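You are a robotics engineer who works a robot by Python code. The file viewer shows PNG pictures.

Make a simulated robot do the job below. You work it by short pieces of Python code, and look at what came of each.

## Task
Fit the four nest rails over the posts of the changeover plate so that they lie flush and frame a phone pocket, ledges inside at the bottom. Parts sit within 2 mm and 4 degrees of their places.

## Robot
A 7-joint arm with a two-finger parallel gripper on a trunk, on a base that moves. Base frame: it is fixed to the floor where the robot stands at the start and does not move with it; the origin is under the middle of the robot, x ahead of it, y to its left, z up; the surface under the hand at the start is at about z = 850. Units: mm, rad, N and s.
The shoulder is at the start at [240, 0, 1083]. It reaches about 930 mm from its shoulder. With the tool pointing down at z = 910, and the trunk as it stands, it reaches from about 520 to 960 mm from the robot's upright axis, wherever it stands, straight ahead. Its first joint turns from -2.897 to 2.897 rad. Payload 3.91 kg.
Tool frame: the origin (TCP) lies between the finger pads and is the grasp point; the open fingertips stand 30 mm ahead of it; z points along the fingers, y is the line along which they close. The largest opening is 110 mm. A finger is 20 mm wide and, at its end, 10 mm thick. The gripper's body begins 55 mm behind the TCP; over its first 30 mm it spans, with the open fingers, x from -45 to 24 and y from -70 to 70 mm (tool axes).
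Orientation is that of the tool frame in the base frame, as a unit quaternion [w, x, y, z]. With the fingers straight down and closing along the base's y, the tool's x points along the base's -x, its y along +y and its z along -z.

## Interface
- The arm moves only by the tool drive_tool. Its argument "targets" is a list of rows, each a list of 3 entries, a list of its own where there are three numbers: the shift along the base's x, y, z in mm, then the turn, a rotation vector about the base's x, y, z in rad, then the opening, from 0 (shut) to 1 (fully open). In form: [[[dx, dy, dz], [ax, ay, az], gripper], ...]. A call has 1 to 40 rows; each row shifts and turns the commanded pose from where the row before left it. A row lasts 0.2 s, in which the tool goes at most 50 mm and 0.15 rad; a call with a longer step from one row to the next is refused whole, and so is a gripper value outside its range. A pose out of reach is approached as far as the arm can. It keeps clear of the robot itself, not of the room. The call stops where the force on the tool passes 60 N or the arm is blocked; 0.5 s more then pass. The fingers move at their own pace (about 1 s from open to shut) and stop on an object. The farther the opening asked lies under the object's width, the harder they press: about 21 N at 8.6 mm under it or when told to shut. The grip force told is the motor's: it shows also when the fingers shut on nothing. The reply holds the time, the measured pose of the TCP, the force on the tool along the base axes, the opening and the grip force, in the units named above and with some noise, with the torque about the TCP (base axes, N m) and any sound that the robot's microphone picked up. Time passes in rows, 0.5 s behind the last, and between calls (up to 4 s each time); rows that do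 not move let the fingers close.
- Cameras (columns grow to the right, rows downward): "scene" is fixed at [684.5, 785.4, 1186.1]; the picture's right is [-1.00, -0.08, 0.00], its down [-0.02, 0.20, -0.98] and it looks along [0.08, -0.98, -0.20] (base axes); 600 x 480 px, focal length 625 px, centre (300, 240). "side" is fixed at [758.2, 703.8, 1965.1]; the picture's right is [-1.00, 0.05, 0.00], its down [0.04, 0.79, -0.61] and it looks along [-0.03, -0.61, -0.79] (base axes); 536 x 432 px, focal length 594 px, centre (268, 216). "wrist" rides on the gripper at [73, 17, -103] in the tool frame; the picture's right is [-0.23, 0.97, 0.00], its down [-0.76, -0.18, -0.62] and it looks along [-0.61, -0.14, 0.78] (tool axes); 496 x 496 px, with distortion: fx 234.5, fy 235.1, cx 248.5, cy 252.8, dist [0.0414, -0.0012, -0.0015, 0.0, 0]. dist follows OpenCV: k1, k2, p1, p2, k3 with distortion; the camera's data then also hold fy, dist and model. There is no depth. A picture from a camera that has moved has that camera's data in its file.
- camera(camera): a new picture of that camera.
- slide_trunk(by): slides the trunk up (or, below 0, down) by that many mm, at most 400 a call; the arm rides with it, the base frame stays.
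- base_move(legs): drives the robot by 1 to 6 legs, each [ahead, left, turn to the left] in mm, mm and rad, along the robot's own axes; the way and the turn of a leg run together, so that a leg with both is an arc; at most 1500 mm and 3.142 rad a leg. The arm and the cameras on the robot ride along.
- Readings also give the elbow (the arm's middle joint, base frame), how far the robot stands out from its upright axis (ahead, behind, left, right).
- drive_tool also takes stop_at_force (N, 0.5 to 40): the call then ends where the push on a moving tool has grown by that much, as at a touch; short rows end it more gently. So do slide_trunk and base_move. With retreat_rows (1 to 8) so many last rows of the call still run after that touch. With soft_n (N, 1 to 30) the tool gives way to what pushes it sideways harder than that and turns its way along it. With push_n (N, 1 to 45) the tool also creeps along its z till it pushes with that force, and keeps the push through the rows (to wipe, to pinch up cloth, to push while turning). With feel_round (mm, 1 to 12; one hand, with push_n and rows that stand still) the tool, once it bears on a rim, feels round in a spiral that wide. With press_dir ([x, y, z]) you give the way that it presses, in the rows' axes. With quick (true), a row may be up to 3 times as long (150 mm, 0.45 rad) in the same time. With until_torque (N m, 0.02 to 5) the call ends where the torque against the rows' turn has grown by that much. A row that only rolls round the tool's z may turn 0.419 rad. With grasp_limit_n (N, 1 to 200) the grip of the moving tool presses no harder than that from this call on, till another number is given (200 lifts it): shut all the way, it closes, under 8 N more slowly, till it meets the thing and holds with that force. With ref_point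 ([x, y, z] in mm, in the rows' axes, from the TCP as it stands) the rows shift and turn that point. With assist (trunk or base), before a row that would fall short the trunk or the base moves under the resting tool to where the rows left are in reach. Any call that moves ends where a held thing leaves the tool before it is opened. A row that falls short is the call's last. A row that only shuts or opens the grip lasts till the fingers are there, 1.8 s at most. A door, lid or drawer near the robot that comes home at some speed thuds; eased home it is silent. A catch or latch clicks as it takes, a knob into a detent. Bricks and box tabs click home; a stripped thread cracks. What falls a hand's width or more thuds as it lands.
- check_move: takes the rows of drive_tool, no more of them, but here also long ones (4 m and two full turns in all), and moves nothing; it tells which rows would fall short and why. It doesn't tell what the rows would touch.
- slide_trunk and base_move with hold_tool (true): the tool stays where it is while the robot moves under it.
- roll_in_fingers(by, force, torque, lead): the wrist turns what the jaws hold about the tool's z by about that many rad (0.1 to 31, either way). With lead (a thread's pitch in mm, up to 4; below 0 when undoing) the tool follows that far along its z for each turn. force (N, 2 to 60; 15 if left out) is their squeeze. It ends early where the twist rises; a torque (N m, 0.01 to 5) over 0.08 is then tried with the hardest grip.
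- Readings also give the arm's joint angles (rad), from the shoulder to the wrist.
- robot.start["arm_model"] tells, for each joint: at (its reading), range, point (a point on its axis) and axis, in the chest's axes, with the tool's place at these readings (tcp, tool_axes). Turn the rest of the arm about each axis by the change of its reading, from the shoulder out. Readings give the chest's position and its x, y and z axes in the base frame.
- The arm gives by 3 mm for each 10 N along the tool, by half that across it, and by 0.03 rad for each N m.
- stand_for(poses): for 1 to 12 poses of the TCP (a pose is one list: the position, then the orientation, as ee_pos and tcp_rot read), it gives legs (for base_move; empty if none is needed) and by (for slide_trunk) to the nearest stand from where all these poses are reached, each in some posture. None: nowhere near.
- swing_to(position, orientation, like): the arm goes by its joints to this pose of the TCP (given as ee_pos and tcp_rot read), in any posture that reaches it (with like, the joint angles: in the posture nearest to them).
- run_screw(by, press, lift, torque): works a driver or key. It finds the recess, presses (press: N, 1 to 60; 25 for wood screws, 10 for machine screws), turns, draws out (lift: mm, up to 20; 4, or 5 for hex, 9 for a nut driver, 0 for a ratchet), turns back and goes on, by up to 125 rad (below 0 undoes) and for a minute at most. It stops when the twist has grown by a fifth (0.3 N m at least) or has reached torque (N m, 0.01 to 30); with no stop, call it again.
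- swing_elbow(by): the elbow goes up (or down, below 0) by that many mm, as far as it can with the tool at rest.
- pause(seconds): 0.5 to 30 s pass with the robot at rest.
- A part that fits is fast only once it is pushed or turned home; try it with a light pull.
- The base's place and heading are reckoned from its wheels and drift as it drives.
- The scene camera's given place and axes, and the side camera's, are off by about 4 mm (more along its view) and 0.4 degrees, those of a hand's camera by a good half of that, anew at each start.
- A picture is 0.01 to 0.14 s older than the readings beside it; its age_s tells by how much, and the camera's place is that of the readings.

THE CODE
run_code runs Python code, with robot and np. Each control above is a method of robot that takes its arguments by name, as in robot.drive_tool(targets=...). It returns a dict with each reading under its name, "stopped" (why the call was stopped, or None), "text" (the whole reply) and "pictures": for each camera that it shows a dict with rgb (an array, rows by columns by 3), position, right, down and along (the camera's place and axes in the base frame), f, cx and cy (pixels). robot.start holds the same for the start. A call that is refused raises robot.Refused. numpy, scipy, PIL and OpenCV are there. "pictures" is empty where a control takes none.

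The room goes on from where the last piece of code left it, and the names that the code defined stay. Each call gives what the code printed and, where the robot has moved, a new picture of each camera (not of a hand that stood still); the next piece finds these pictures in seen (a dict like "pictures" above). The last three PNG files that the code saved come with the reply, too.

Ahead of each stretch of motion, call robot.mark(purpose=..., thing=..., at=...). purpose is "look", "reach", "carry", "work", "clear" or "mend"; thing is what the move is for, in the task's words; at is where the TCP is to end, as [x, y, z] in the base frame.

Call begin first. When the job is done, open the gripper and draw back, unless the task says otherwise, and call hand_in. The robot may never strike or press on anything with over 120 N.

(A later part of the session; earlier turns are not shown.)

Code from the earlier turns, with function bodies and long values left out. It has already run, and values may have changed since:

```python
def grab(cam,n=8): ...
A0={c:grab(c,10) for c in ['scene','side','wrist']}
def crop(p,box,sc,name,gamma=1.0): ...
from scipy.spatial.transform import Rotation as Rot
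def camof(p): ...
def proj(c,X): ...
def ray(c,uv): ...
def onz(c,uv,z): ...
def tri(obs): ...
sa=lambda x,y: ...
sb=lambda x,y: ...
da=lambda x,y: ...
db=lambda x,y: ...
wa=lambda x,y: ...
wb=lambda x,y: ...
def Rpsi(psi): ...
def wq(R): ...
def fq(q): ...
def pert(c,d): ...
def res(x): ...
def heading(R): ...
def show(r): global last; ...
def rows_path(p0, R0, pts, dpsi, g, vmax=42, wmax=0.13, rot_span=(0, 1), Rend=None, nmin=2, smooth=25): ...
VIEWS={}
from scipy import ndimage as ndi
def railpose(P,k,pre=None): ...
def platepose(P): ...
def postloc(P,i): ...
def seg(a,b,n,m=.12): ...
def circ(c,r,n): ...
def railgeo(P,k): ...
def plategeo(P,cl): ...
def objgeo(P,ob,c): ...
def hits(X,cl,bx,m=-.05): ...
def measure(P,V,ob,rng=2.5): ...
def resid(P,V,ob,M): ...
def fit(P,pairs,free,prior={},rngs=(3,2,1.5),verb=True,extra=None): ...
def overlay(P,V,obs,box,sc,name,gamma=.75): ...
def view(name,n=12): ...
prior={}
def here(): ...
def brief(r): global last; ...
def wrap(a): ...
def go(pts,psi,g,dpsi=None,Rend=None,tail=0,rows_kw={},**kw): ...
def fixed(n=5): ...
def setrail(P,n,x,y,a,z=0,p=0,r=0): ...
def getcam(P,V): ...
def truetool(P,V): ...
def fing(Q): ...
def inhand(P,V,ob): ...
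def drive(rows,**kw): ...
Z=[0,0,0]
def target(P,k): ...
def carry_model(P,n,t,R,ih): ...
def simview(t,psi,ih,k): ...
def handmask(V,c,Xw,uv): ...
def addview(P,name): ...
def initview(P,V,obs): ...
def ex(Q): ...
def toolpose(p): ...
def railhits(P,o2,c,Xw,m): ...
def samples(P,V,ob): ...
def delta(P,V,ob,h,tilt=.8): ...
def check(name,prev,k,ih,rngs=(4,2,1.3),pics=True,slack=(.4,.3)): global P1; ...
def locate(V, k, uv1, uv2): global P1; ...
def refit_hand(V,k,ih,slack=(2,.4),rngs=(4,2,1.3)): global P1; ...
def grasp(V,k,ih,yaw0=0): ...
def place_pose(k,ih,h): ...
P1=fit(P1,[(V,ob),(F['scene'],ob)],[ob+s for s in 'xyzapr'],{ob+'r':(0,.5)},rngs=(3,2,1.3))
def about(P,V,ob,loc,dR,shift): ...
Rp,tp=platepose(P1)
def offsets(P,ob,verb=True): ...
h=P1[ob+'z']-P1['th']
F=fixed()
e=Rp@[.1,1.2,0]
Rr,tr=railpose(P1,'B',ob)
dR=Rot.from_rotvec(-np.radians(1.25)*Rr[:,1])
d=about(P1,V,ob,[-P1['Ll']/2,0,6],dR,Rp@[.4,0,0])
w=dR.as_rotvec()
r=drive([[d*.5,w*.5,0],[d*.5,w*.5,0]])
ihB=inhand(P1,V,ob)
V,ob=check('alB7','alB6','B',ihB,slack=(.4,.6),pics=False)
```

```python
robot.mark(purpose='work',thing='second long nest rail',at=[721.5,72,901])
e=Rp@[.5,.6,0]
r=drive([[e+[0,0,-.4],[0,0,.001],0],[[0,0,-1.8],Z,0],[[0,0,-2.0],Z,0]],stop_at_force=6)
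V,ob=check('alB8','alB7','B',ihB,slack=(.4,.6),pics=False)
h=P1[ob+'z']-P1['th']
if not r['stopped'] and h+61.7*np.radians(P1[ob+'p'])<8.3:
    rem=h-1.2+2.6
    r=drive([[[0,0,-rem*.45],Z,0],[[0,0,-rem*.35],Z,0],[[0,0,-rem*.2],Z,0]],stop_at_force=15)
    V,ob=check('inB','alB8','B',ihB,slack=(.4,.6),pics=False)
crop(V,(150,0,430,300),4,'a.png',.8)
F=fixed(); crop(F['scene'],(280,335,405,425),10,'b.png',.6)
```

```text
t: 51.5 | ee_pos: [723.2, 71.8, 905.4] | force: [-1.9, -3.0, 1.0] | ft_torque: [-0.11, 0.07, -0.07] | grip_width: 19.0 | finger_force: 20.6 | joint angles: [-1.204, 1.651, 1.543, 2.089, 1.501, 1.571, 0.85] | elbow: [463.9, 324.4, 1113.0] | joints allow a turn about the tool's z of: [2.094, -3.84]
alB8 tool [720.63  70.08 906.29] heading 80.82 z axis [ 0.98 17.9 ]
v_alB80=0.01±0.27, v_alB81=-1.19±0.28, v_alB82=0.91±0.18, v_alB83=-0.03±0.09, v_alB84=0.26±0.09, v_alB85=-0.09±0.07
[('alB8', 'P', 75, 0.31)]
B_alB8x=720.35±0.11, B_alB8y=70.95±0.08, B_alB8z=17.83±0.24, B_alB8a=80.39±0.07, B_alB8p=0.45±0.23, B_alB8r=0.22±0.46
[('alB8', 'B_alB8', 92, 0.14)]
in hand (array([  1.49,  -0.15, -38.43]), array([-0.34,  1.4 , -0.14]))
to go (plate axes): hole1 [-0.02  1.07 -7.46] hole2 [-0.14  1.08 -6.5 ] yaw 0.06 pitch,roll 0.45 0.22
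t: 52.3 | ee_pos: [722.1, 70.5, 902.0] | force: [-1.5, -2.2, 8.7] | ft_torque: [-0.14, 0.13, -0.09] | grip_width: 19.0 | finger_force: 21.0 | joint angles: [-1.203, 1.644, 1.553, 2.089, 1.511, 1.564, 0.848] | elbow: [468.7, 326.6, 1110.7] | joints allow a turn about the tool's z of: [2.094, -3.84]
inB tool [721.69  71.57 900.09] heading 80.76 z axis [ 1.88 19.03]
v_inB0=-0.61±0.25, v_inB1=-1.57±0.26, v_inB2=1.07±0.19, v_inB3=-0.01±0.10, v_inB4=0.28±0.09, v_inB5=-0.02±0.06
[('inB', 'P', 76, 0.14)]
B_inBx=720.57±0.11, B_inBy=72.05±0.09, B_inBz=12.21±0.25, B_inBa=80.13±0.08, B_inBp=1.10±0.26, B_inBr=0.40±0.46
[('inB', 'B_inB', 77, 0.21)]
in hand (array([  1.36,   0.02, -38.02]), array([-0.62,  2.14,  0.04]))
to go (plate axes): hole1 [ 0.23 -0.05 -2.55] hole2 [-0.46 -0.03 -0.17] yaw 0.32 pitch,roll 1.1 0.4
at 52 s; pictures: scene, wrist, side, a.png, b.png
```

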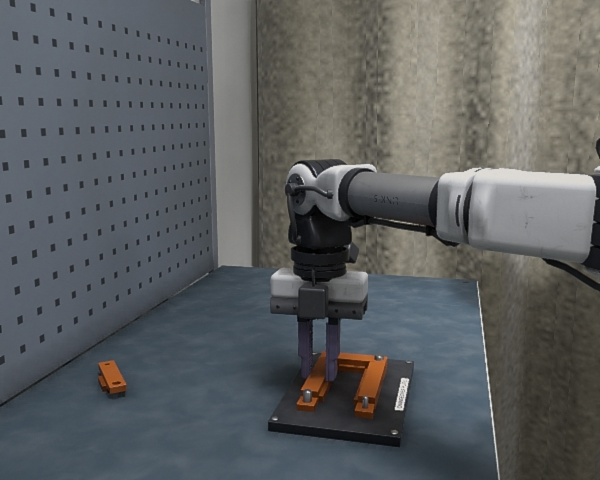

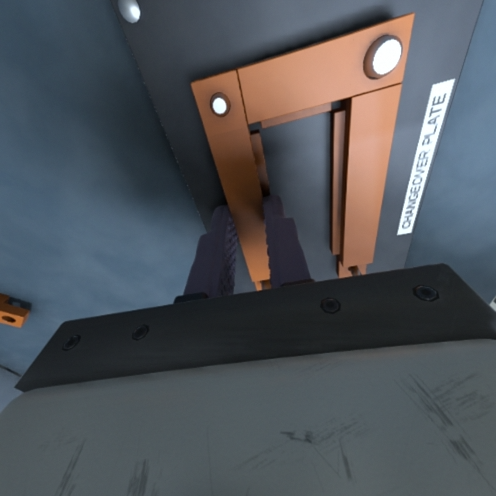

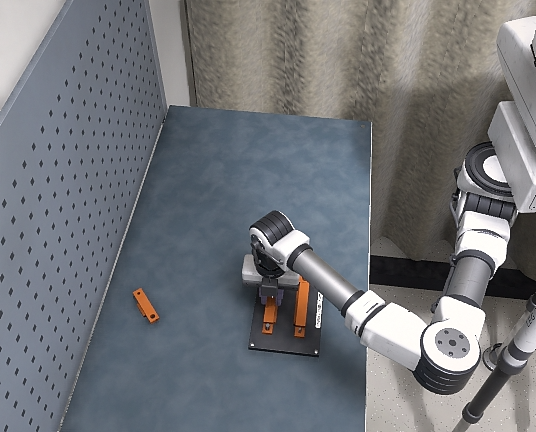

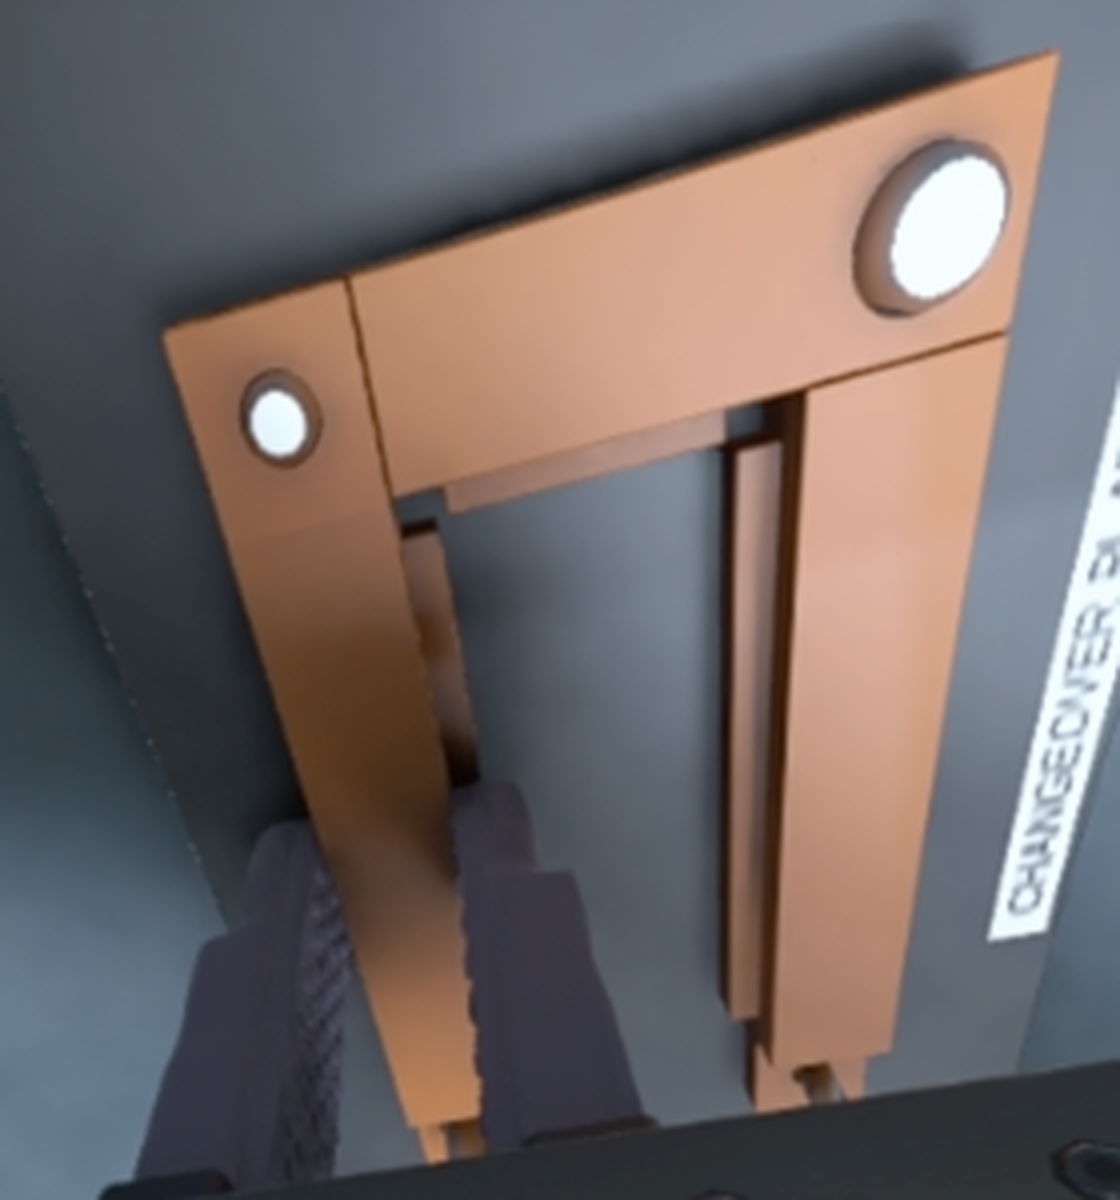

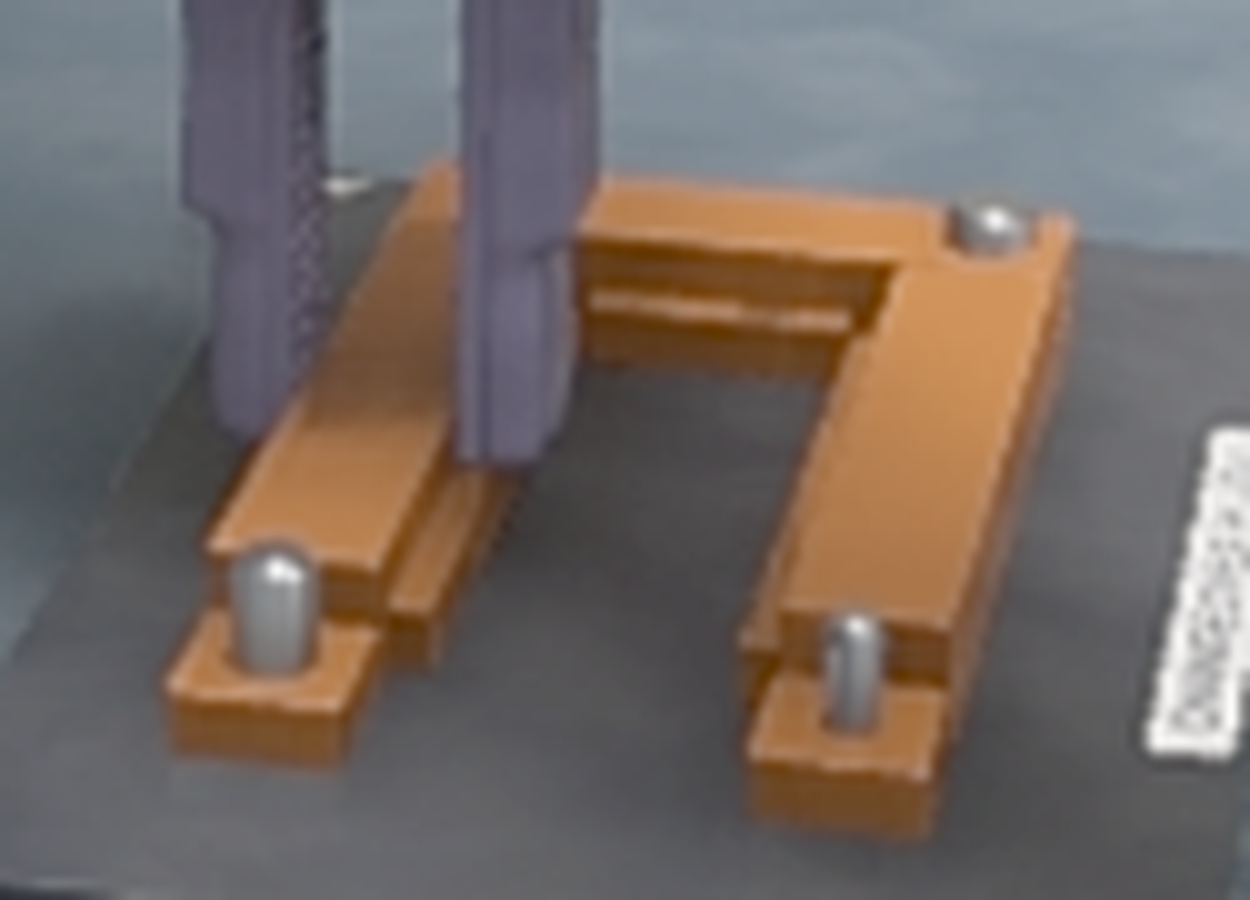

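```python
w=-np.radians(.7)*Rr[:,1]
r=drive([[[-.25,-.5,-1.2],w*.6,0],[[-.15,-.3,-1.0],w*.4,0]])
V,ob=check('inB2','inB','B',ihB,slack=(.4,.6),pics=False)
crop(V,(150,0,430,300),4,'a.png',.8)
F=fixed(); crop(F['scene'],(280,335,405,425),10,'b.png',.6)
```

```text
t: 52.9 | ee_pos: [721.9, 70.2, 901.8] | force: [-3.2, -1.9, 13.9] | ft_torque: [-0.14, 0.21, -0.04] | grip_width: 19.0 | finger_force: 20.5 | joint angles: [-1.199, 1.649, 1.557, 2.094, 1.52, 1.566, 0.841] | elbow: [470.4, 322.5, 1111.3] | joints allow a turn about the tool's z of: [2.094, -3.84]
inB2 tool [722.35  70.18 900.42] heading 80.61 z axis [ 6.6  32.78]
v_inB20=-1.40±0.25, v_inB21=-0.61±0.25, v_inB22=0.61±0.19, v_inB23=0.03±0.10, v_inB24=0.28±0.09, v_inB25=0.03±0.06
[('inB2', 'P', 76, 0.15)]
B_inB2x=720.62±0.10, B_inB2y=72.28±0.11, B_inB2z=11.51±0.28, B_inB2a=80.06±0.07, B_inB2p=-0.03±0.25, B_inB2r=0.27±0.43
[('inB2', 'B_inB2', 78, 0.28)]
in hand (array([  1.38,   0.05, -38.62]), array([-0.57,  1.87,  0.04]))
to go (plate axes): hole1 [ 0.29 -0.28 -0.63] hole2 [-0.54 -0.28 -0.68] yaw 0.38 pitch,roll -0.03 0.27
at 53 s; pictures: scene, wrist, side, a.png, b.png
```

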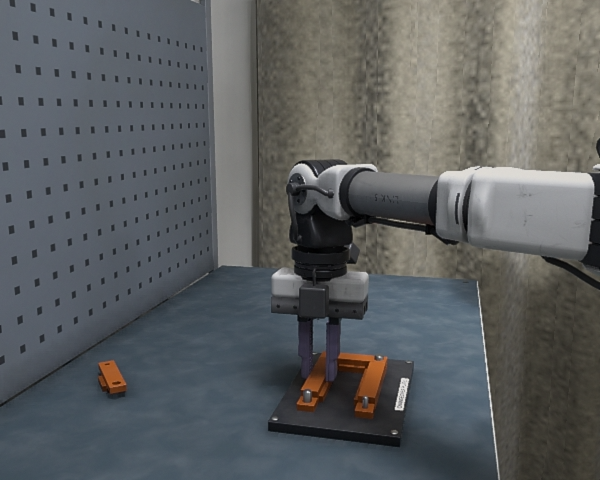

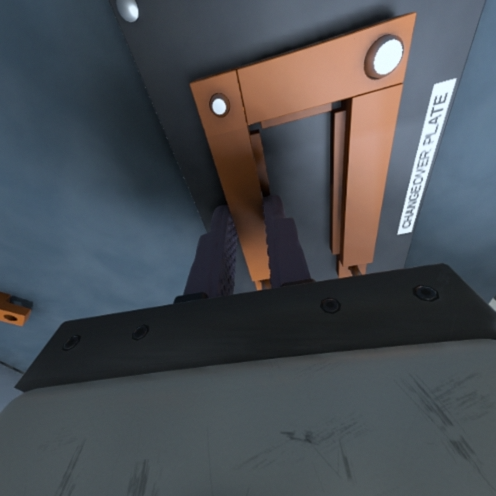

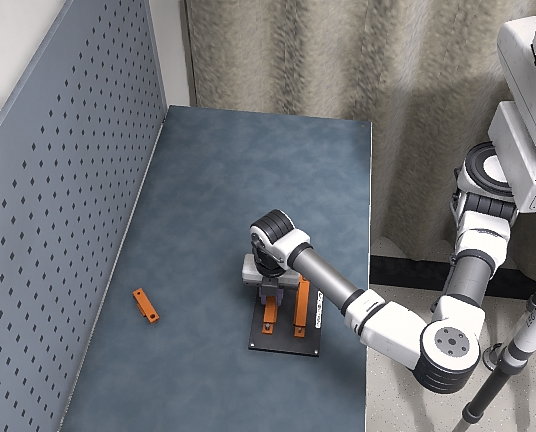

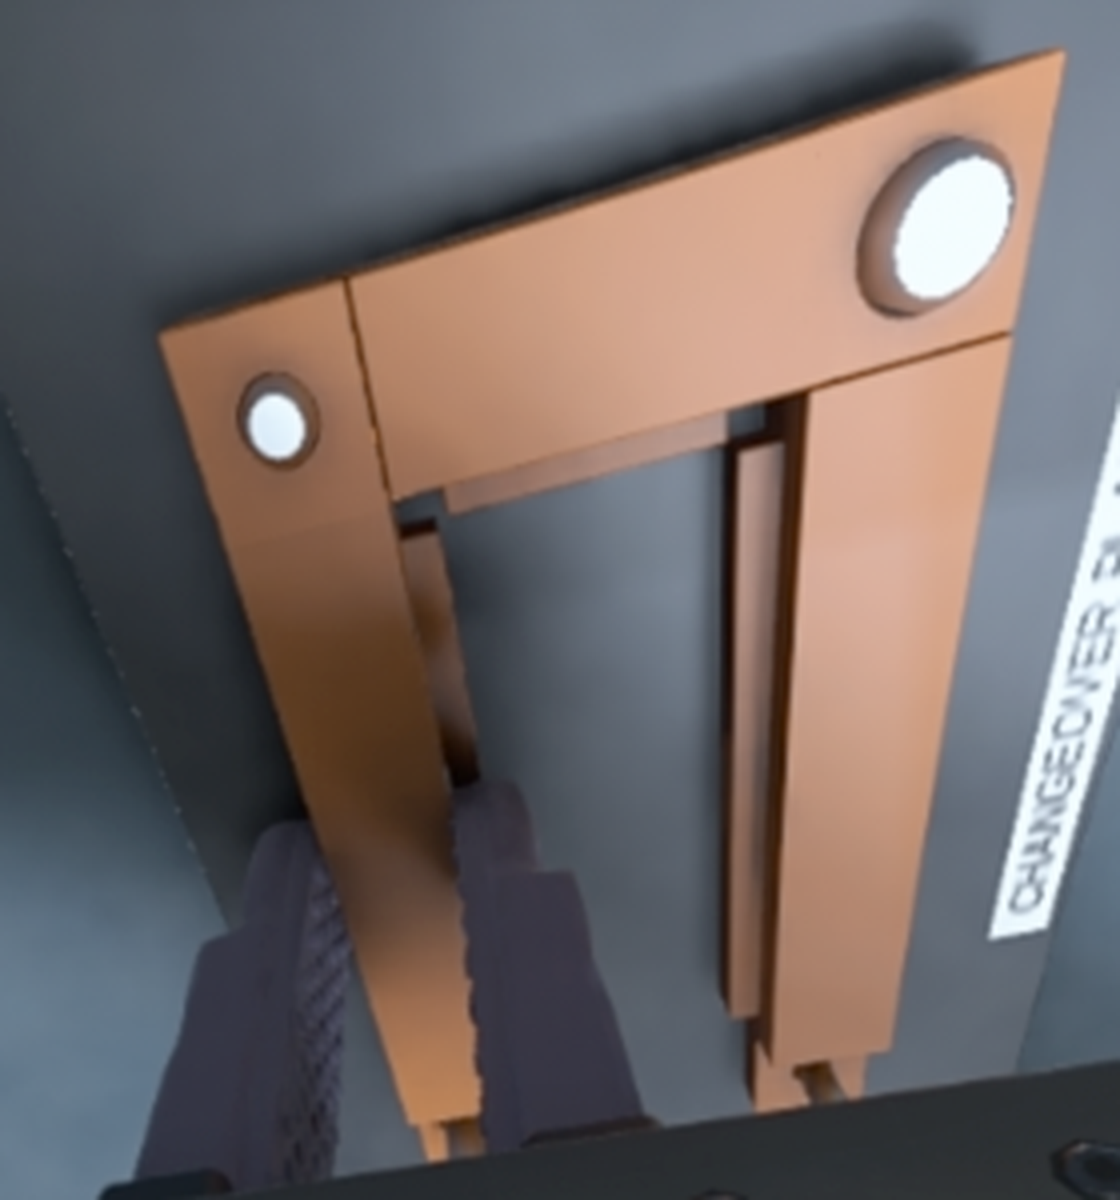

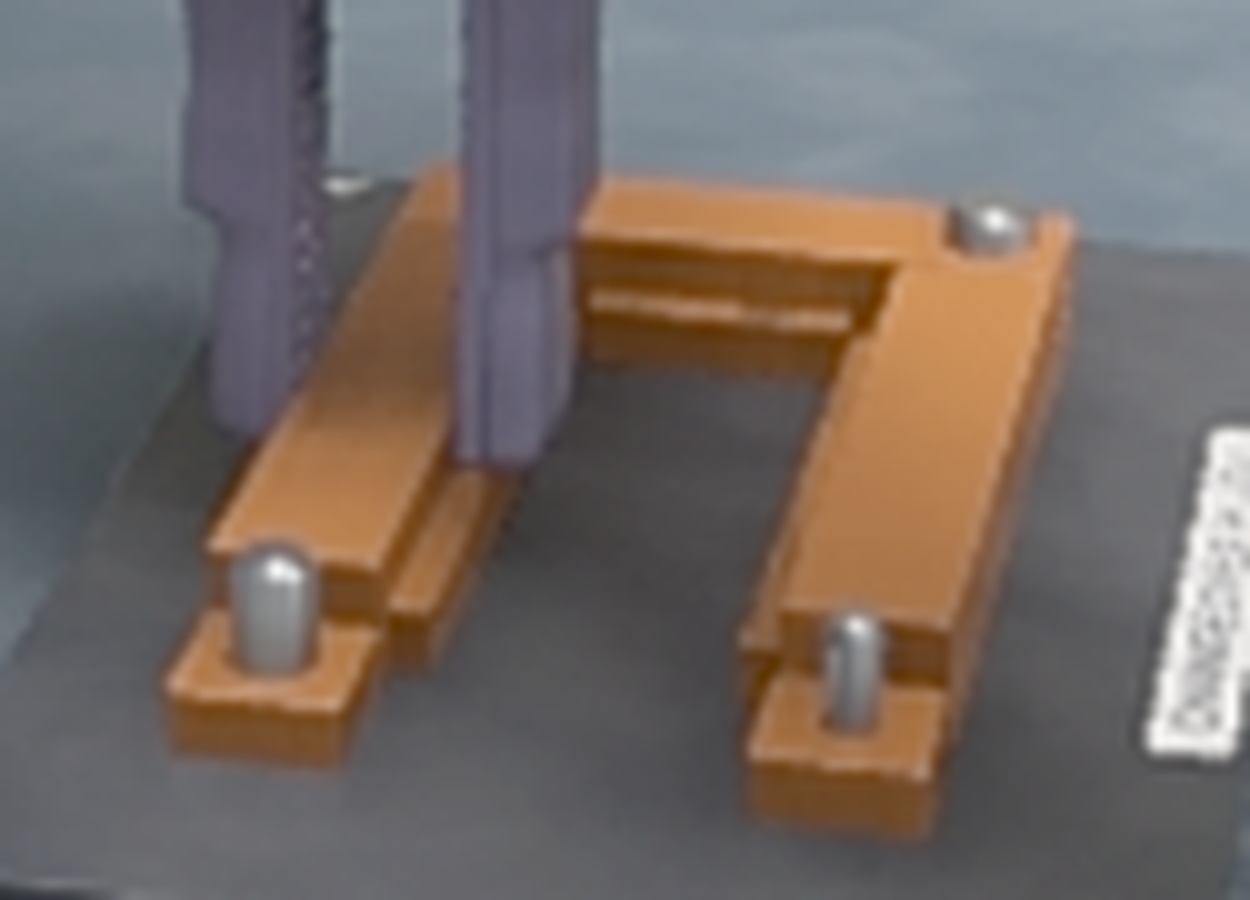

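```python
wl=onz(getcam(P1,A0['side']),[(125+160/8,175),(60,428)],P1['zt'])[:,:2]; u=(wl[1]-wl[0])/np.linalg.norm(wl[1]-wl[0]); n=np.array([u[1],-u[0]])
dist=(wl[0]-[P1['Dx'],P1['Dy']])@n
pts=Rpsi(P1['Da']+180).apply([[95,0,0],[95,35,0],[24,70,0],[24,-70,0],[-45,70,0],[-45,-70,0]])[:,:2]@n
print(dist,pts)
assert dist-pts.max()>15
tB,aB=target(P1,'B'); setrail(P1,'Bp',tB[0],tB[1],aB,12.0); placed=['Ap','Cp','Bp']
robot.mark(purpose='clear',thing='second long nest rail',at=[722,70,942])
r=drive([[[0,0,3.5],Z,0],[Z,Z,.36]])
tg=np.array([P1['Dx']+1,P1['Dy']+1,905.])
robot.mark(purpose='reach',thing='last short nest rail',at=[tg[0],tg[1],889.5])
t,R=here()
r=go([t+[0,0,48],[tg[0]-10,tg[1],942],tg],P1['Da']+180,.36,rows_kw=dict(vmax=36,smooth=22,rot_span=(.1,.8)))
V=view('preD'); overlay(P1,V,['D'],(130,0,370,310),4,'a.png')
```

```text
98.65396863012444 [ 61.35  34.63 -37.95  68.94 -82.51  24.38]
t: 54.3 | ee_pos: [722.8, 72.4, 897.7] | force: [-0.1, 0.8, -0.5] | ft_torque: [0.01, 0.02, 0.0] | grip_width: 39.3 | finger_force: 0.0 | joint angles: [-1.196, 1.651, 1.562, 2.093, 1.527, 1.566, 0.831] | elbow: [466.9, 321.4, 1112.0] | joints allow a turn about the tool's z of: [2.094, -3.84]
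t: 57.2 | ee_pos: [987.7, 66.6, 905.9] | force: [0.3, 0.9, 0.0] | ft_torque: [-0.01, -0.02, 0.03] | grip_width: 39.3 | finger_force: 0.0 | joint angles: [-0.517, 1.639, 1.625, 0.85, 1.485, 1.576, 0.709] | elbow: [634.6, 150.6, 1105.6] | joints allow a turn about the tool's z of: [2.269, -3.665]
preD tool [985.57  65.24 906.54] heading 120.58 z axis [-0.26  0.47]
at 57 s; pictures: scene, wrist, side, a.png
```

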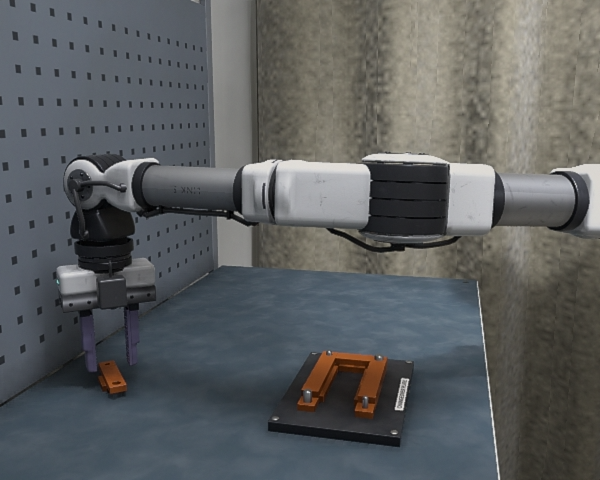

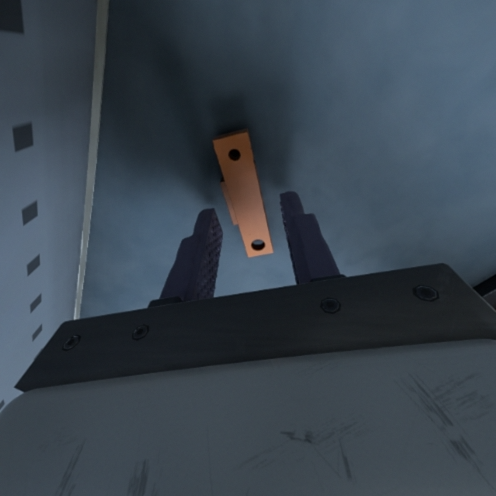

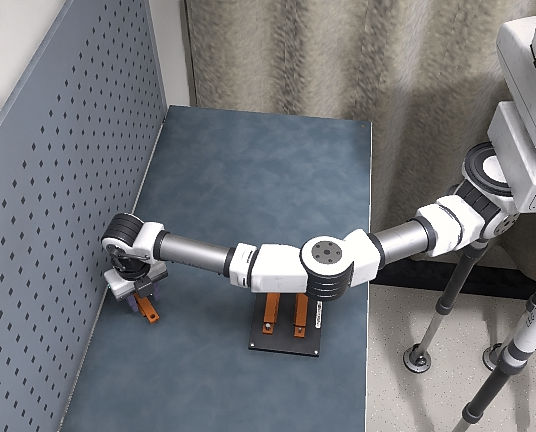

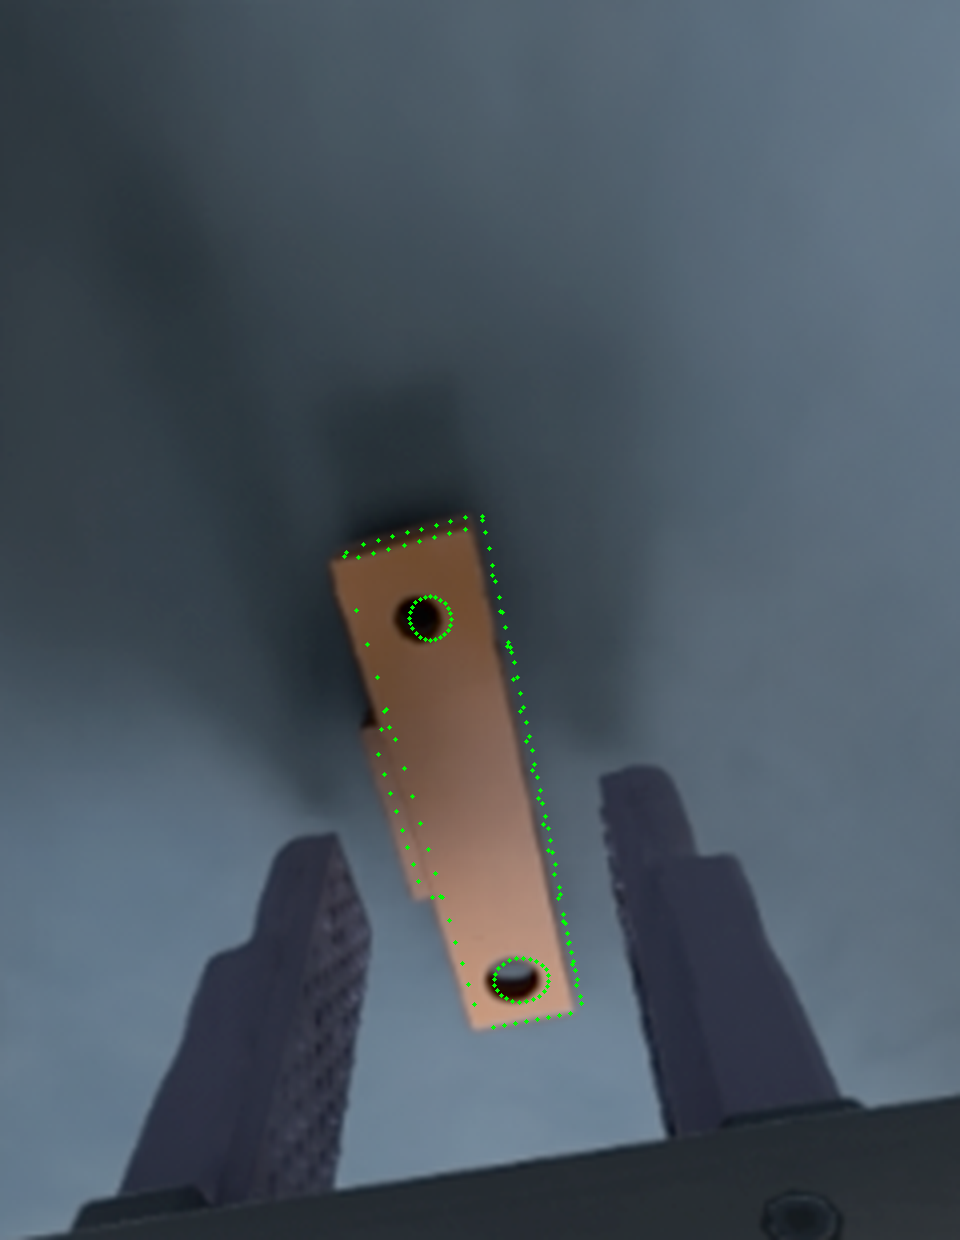

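```python
P1['h3']=3.12
ob,ih=locate(V,'D',(130+513/4,980/4),(130+419/4,619/4))
ih2=(ih[0]*[.5,.5,1],ih[1])
ihD=grasp(V,'D',ih2,yaw0=180)
```

```text
D_preDx=987.01±0.08, D_preDy=65.18±0.17, D_preDz=-0.14±0.30, D_preDa=-59.11±0.10, D_preDp=-0.01±0.14, D_preDr=0.07±0.14
[('preD', 'D_preD', 115, 0.14)]
rel. to hand (array([ -0.82,  -1.21, -55.71]), array([-179.69,   -0.05,    0.07]))
t: 58.1 | ee_pos: [987.6, 64.7, 888.3] | force: [0.2, -0.4, 1.1] | ft_torque: [0.01, -0.03, 0.0] | grip_width: 31.0 | finger_force: 0.0 | joint angles: [-0.518, 1.616, 1.635, 0.852, 1.496, 1.552, 0.707] | elbow: [635.5, 147.9, 1096.3] | joints allow a turn about the tool's z of: [2.269, -3.665]
atD tool [986.95  66.34 888.61] heading 120.61 z axis [-0.09  1.54]
D_atDx=988.14±0.08, D_atDy=66.76±0.15, D_atDz=-0.13±0.25, D_atDa=-59.11±0.09, D_atDp=0.01±0.15, D_atDr=0.19±0.16
[('atD', 'D_atD', 116, 0.18)]
rel. to hand (array([ -0.3 ,  -1.2 , -37.78]), array([-179.72,   -0.07,    0.15])) True
t: 58.9 | ee_pos: [987.5, 65.1, 888.4] | force: [0.6, 0.1, 2.7] | mean force: [0.31, -0.19, 2.38] | ft_torque: [0.01, -0.08, 0.02] | grip_width: 19.1 | finger_force: 21.3 | joint angles: [-0.52, 1.616, 1.635, 0.855, 1.497, 1.55, 0.696] | elbow: [635.2, 153.4, 1095.2] | joints allow a turn about the tool's z of: [2.269, -3.665]
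gripD tool [986.02  67.07 887.34] heading 121.1 z axis [3.63 1.73]
D_gripDx=986.45±0.08, D_gripDy=66.94±0.15, D_gripDz=-1.32±0.26, D_gripDa=-59.15±0.10, D_gripDp=-0.16±0.15, D_gripDr=0.39±0.16
[('gripD', 'D_gripD', 89, 0.14)]
rel. to hand (array([ -0.32,  -0.15, -37.7 ]), array([179.75,  -0.14,   0.16])) True
at 59 s; pictures: scene, wrist, side, a.png
```

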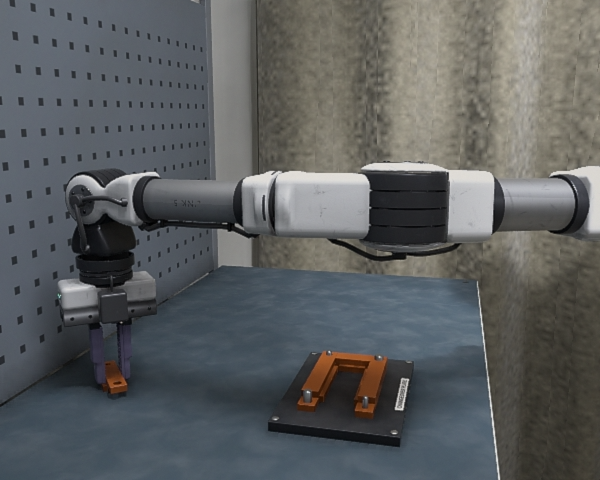

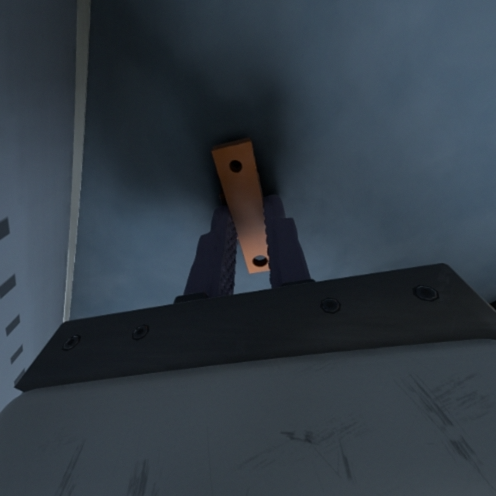

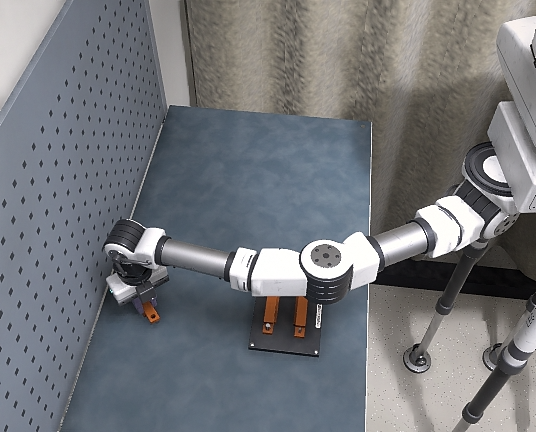

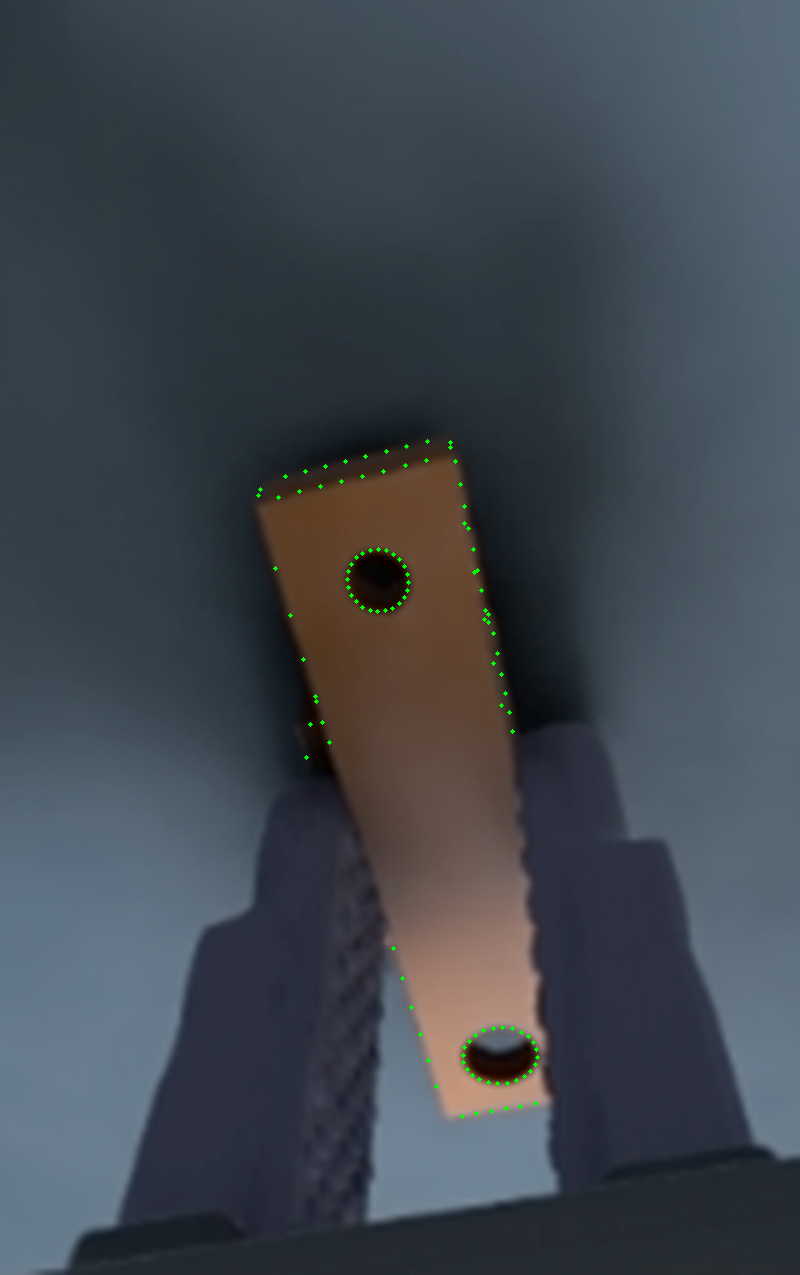

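```python
tg,Rg=place_pose('D',ihD,31); tg=tg+Rp@[1.,1.2,0]
robot.mark(purpose='carry',thing='last short nest rail',at=(tg-[0,0,30]).tolist())
t,R=here()
pts=[t+[-6,0,55],[tg[0]+15,tg[1]-3,955],tg]; kw=dict(vmax=40,smooth=22,rot_span=(.08,.95),wmax=.145)
cm=robot.check_move(targets=rows_path(t,R,pts,wrap(heading(Rg)-heading(R)),0,Rend=Rg,**kw))['text']; print(cm)
assert cm.startswith('every')
r=go(pts,None,0,Rend=Rg,rows_kw=kw)
V,ob=check('hovD','hovC','D',ihD,rngs=(7,4,2,1.3))
overlay(P1,V,[ob,'P'],(0,40,396,340),4,'a.png')
```

```text
every row is in reach
t: 63.6 | ee_pos: [701.6, 138.6, 930.8] | force: [0.1, 0.2, -0.2] | ft_torque: [0.02, 0.02, -0.02] | grip_width: 19.1 | finger_force: 21.2 | joint angles: [-1.379, 1.614, 1.447, 2.093, 1.48, 1.656, 2.59] | elbow: [408.7, 346.7, 1101.2] | joints allow a turn about the tool's z of: [0.349, -5.585]
hovD tool [700.47 138.81 931.79] heading -9.53 z axis [5.74 7.38]
v_hovD0=-1.36±0.38, v_hovD1=-0.72±0.40, v_hovD2=1.29±0.28, v_hovD3=-0.02±0.10, v_hovD4=0.01±0.10, v_hovD5=-0.02±0.09
[('hovD', 'P', 105, 0.35)]
D_hovDx=699.08±0.15, D_hovDy=138.25±0.10, D_hovDz=44.37±0.26, D_hovDa=170.17±0.11, D_hovDp=-0.06±0.21, D_hovDr=-0.34±0.27
[('hovD', 'D_hovD', 80, 0.2)]
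in hand (array([ -0.21,  -0.11, -37.74]), array([179.71,  -0.31,   0.12]))
to go (plate axes): hole1 [ -0.86   0.17 -33.48] hole2 [ -0.86  -0.15 -33.55] yaw 0.28 pitch,roll -0.06 -0.34
at 64 s; pictures: scene, wrist, side, a.png
```

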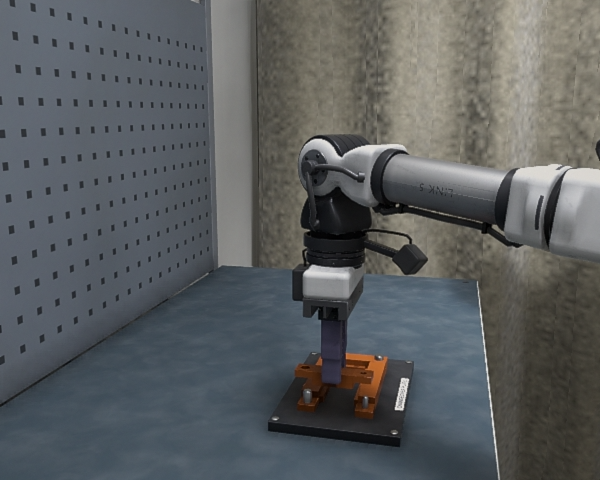

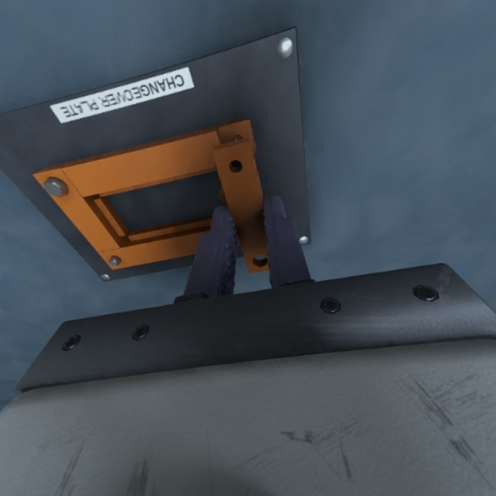

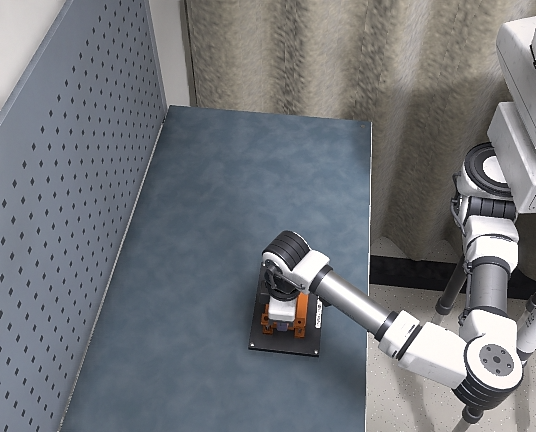

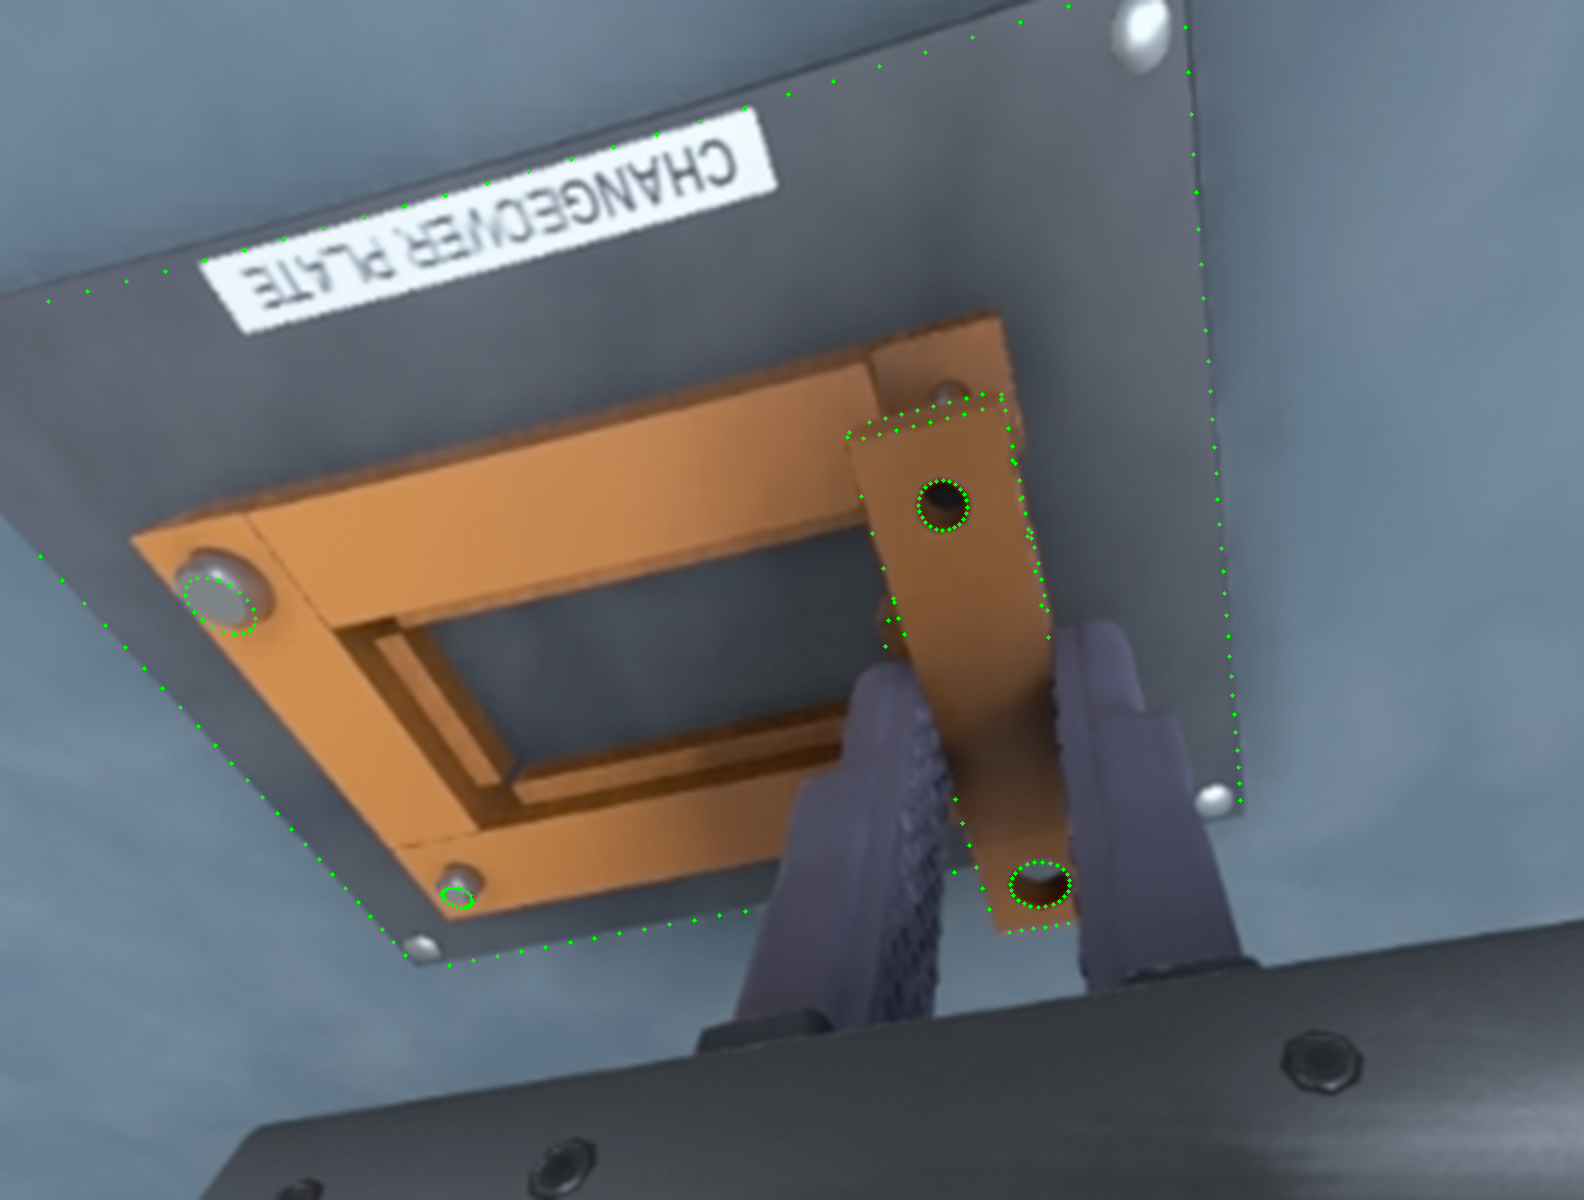

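```python
_measure=measure
def measure(P,V,ob,rng=2.5):
    M=_measure(P,V,ob,rng)
    if not len(M['I']): return M
    if ob=='P':
        c=getcam(P,V); R,t,cl,E,bx=objgeo(P,ob,c); X=np.vstack([e[0] for e in E])[M['I']]
        keep=~((X[:,0]<-70)&(abs(X[:,1])<50))
    else:
        ch=V['f32'][...,0]-V['f32'][...,2]
        a,b=[ndi.map_coordinates(ch,[(M['m']+s*2.2*M['n'])[:,1]-.5,(M['m']+s*2.2*M['n'])[:,0]-.5],order=1) for s in(1,-1)]
        keep=((np.minimum(a,b)<8)&(np.maximum(a,b)>25))|((M['tag']=='h')&(ob not in placed))
        if ob in placed: keep&=M['tag']!='h'
    return {k:v[keep] for k,v in M.items()}
P1=fit(P1,[(V,o) for o in ['P']+placed],addview(P1,'hovD'),prior,rngs=(5,3,1.5))
vs=['hovA','hovC','alC','hovB','alB','hovD']; pr2=[];fv=[]
for n in vs:
    Vv=VIEWS[n]; pr2+=[(Vv,'P')]+[(Vv,o) for o in Vv['occ'] if o in placed]; fv+=addview(P1,n)
pri=dict(prior)
for o in placed:
    tt,a=target(P1,o[0]); pri.update({o+'x':(tt[0],.3),o+'y':(tt[1],.3),o+'a':(a,.3),o+'z':(12,.4)}); fv+=[o+s for s in 'xyaz']
for k in('pw','pl','pox','poy','ph'): pri[k]=(P1[k],.3); fv.append(k)
P1=fit(P1,pr2,fv,pri,rngs=(1.5,))
ob,ihD2,ok=refit_hand(V,'D',ihD,slack=(.4,.5),rngs=(2,1.3)); offsets(P1,ob)
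overlay(P1,V,[ob,'P']+placed,(0,20,396,320),4,'a.png')
```

```text
v_hovD0=-0.56±0.45, v_hovD1=-1.70±0.46, v_hovD2=0.87±0.27, v_hovD3=-0.00±0.13, v_hovD4=-0.17±0.13, v_hovD5=0.09±0.05
[('hovD', 'P', 113, 0.24), ('hovD', 'Ap', 48, 0.1), ('hovD', 'Cp', 26, 0.18), ('hovD', 'Bp', 39, 0.15)]
v_hovA0=0.42±0.38, v_hovA1=-1.64±0.32, v_hovA2=-0.02±0.27, v_hovA3=-0.05±0.09, v_hovA4=-0.11±0.12, v_hovA5=-0.03±0.06, v_hovC0=-1.09±0.39, v_hovC1=-1.05±0.51, v_hovC2=1.00±0.29, v_hovC3=-0.01±0.14, v_hovC4=0.01±0.11, v_hovC5=-0.02±0.05, v_alC0=-0.79±0.31, v_alC1=-1.38±0.43, v_alC2=0.05±0.25, v_alC3=-0.06±0.13, v_alC4=-0.04±0.10, v_alC5=-0.06±0.05, v_hovB0=-0.81±0.54, v_hovB1=-1.12±0.40, v_hovB2=-0.63±0.30, v_hovB3=-0.09±0.12, v_hovB4=0.07±0.17, v_hovB5=0.08±0.06, v_alB0=-1.45±0.49, v_alB1=-1.51±0.29, v_alB2=1.24±0.27, v_alB3=-0.11±0.09, v_alB4=0.14±0.16, v_alB5=-0.05±0.05, v_hovD0=-0.33±0.47, v_hovD1=-1.72±0.48, v_hovD2=0.36±0.35, v_hovD3=-0.06±0.13, v_hovD4=-0.14±0.14, v_hovD5=0.09±0.06, Apx=655.63±0.05, Apy=82.75±0.11, Apa=-99.53±0.04, Apz=11.92±0.15, Cpx=677.99±0.09, Cpy=16.72±0.06, Cpa=-9.43±0.08, Cpz=11.95±0.18, Bpx=720.15±0.17, Bpy=72.09±0.25, Bpa=80.60±0.20, Bpz=11.83±0.26, pw=142.11±0.16, pl=208.26±0.18, pox=-3.80±0.08, poy=-0.19±0.10, ph=21.06±0.13
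[('hovA', 'P', 171, 0.1), ('hovC', 'P', 118, 0.15), ('hovC', 'Ap', 72, 0.16), ('alC', 'P', 124, 0.13), ('alC', 'Ap', 61, 0.11), ('hovB', 'P', 83, 0.17), ('hovB', 'Ap', 67, 0.19), ('hovB', 'Cp', 44, 0.15), ('alB', 'P', 83, 0.15), ('alB', 'Ap', 65, 0.18), ('alB', 'Cp', 42, 0.24), ('hovD', 'P', 113, 0.16), ('hovD', 'Ap', 48, 0.13), ('hovD', 'Cp', 26, 0.13), ('hovD', 'Bp', 39, 0.11)]
D_hovDx=700.55±0.15, D_hovDy=137.14±0.09, D_hovDz=43.43±0.25, D_hovDa=170.26±0.12, D_hovDp=0.16±0.17, D_hovDr=-0.31±0.19
[('hovD', 'D_hovD', 72, 0.2)]
rel. to hand (array([ -0.19,  -0.11, -37.75]), array([179.7 ,  -0.25,   0.13])) True
to go (plate axes): hole1 [ -2.49   0.97 -32.67] hole2 [ -2.49   0.75 -32.49] yaw 0.18 pitch,roll 0.16 -0.31
at 64 s; pictures: a.png
```

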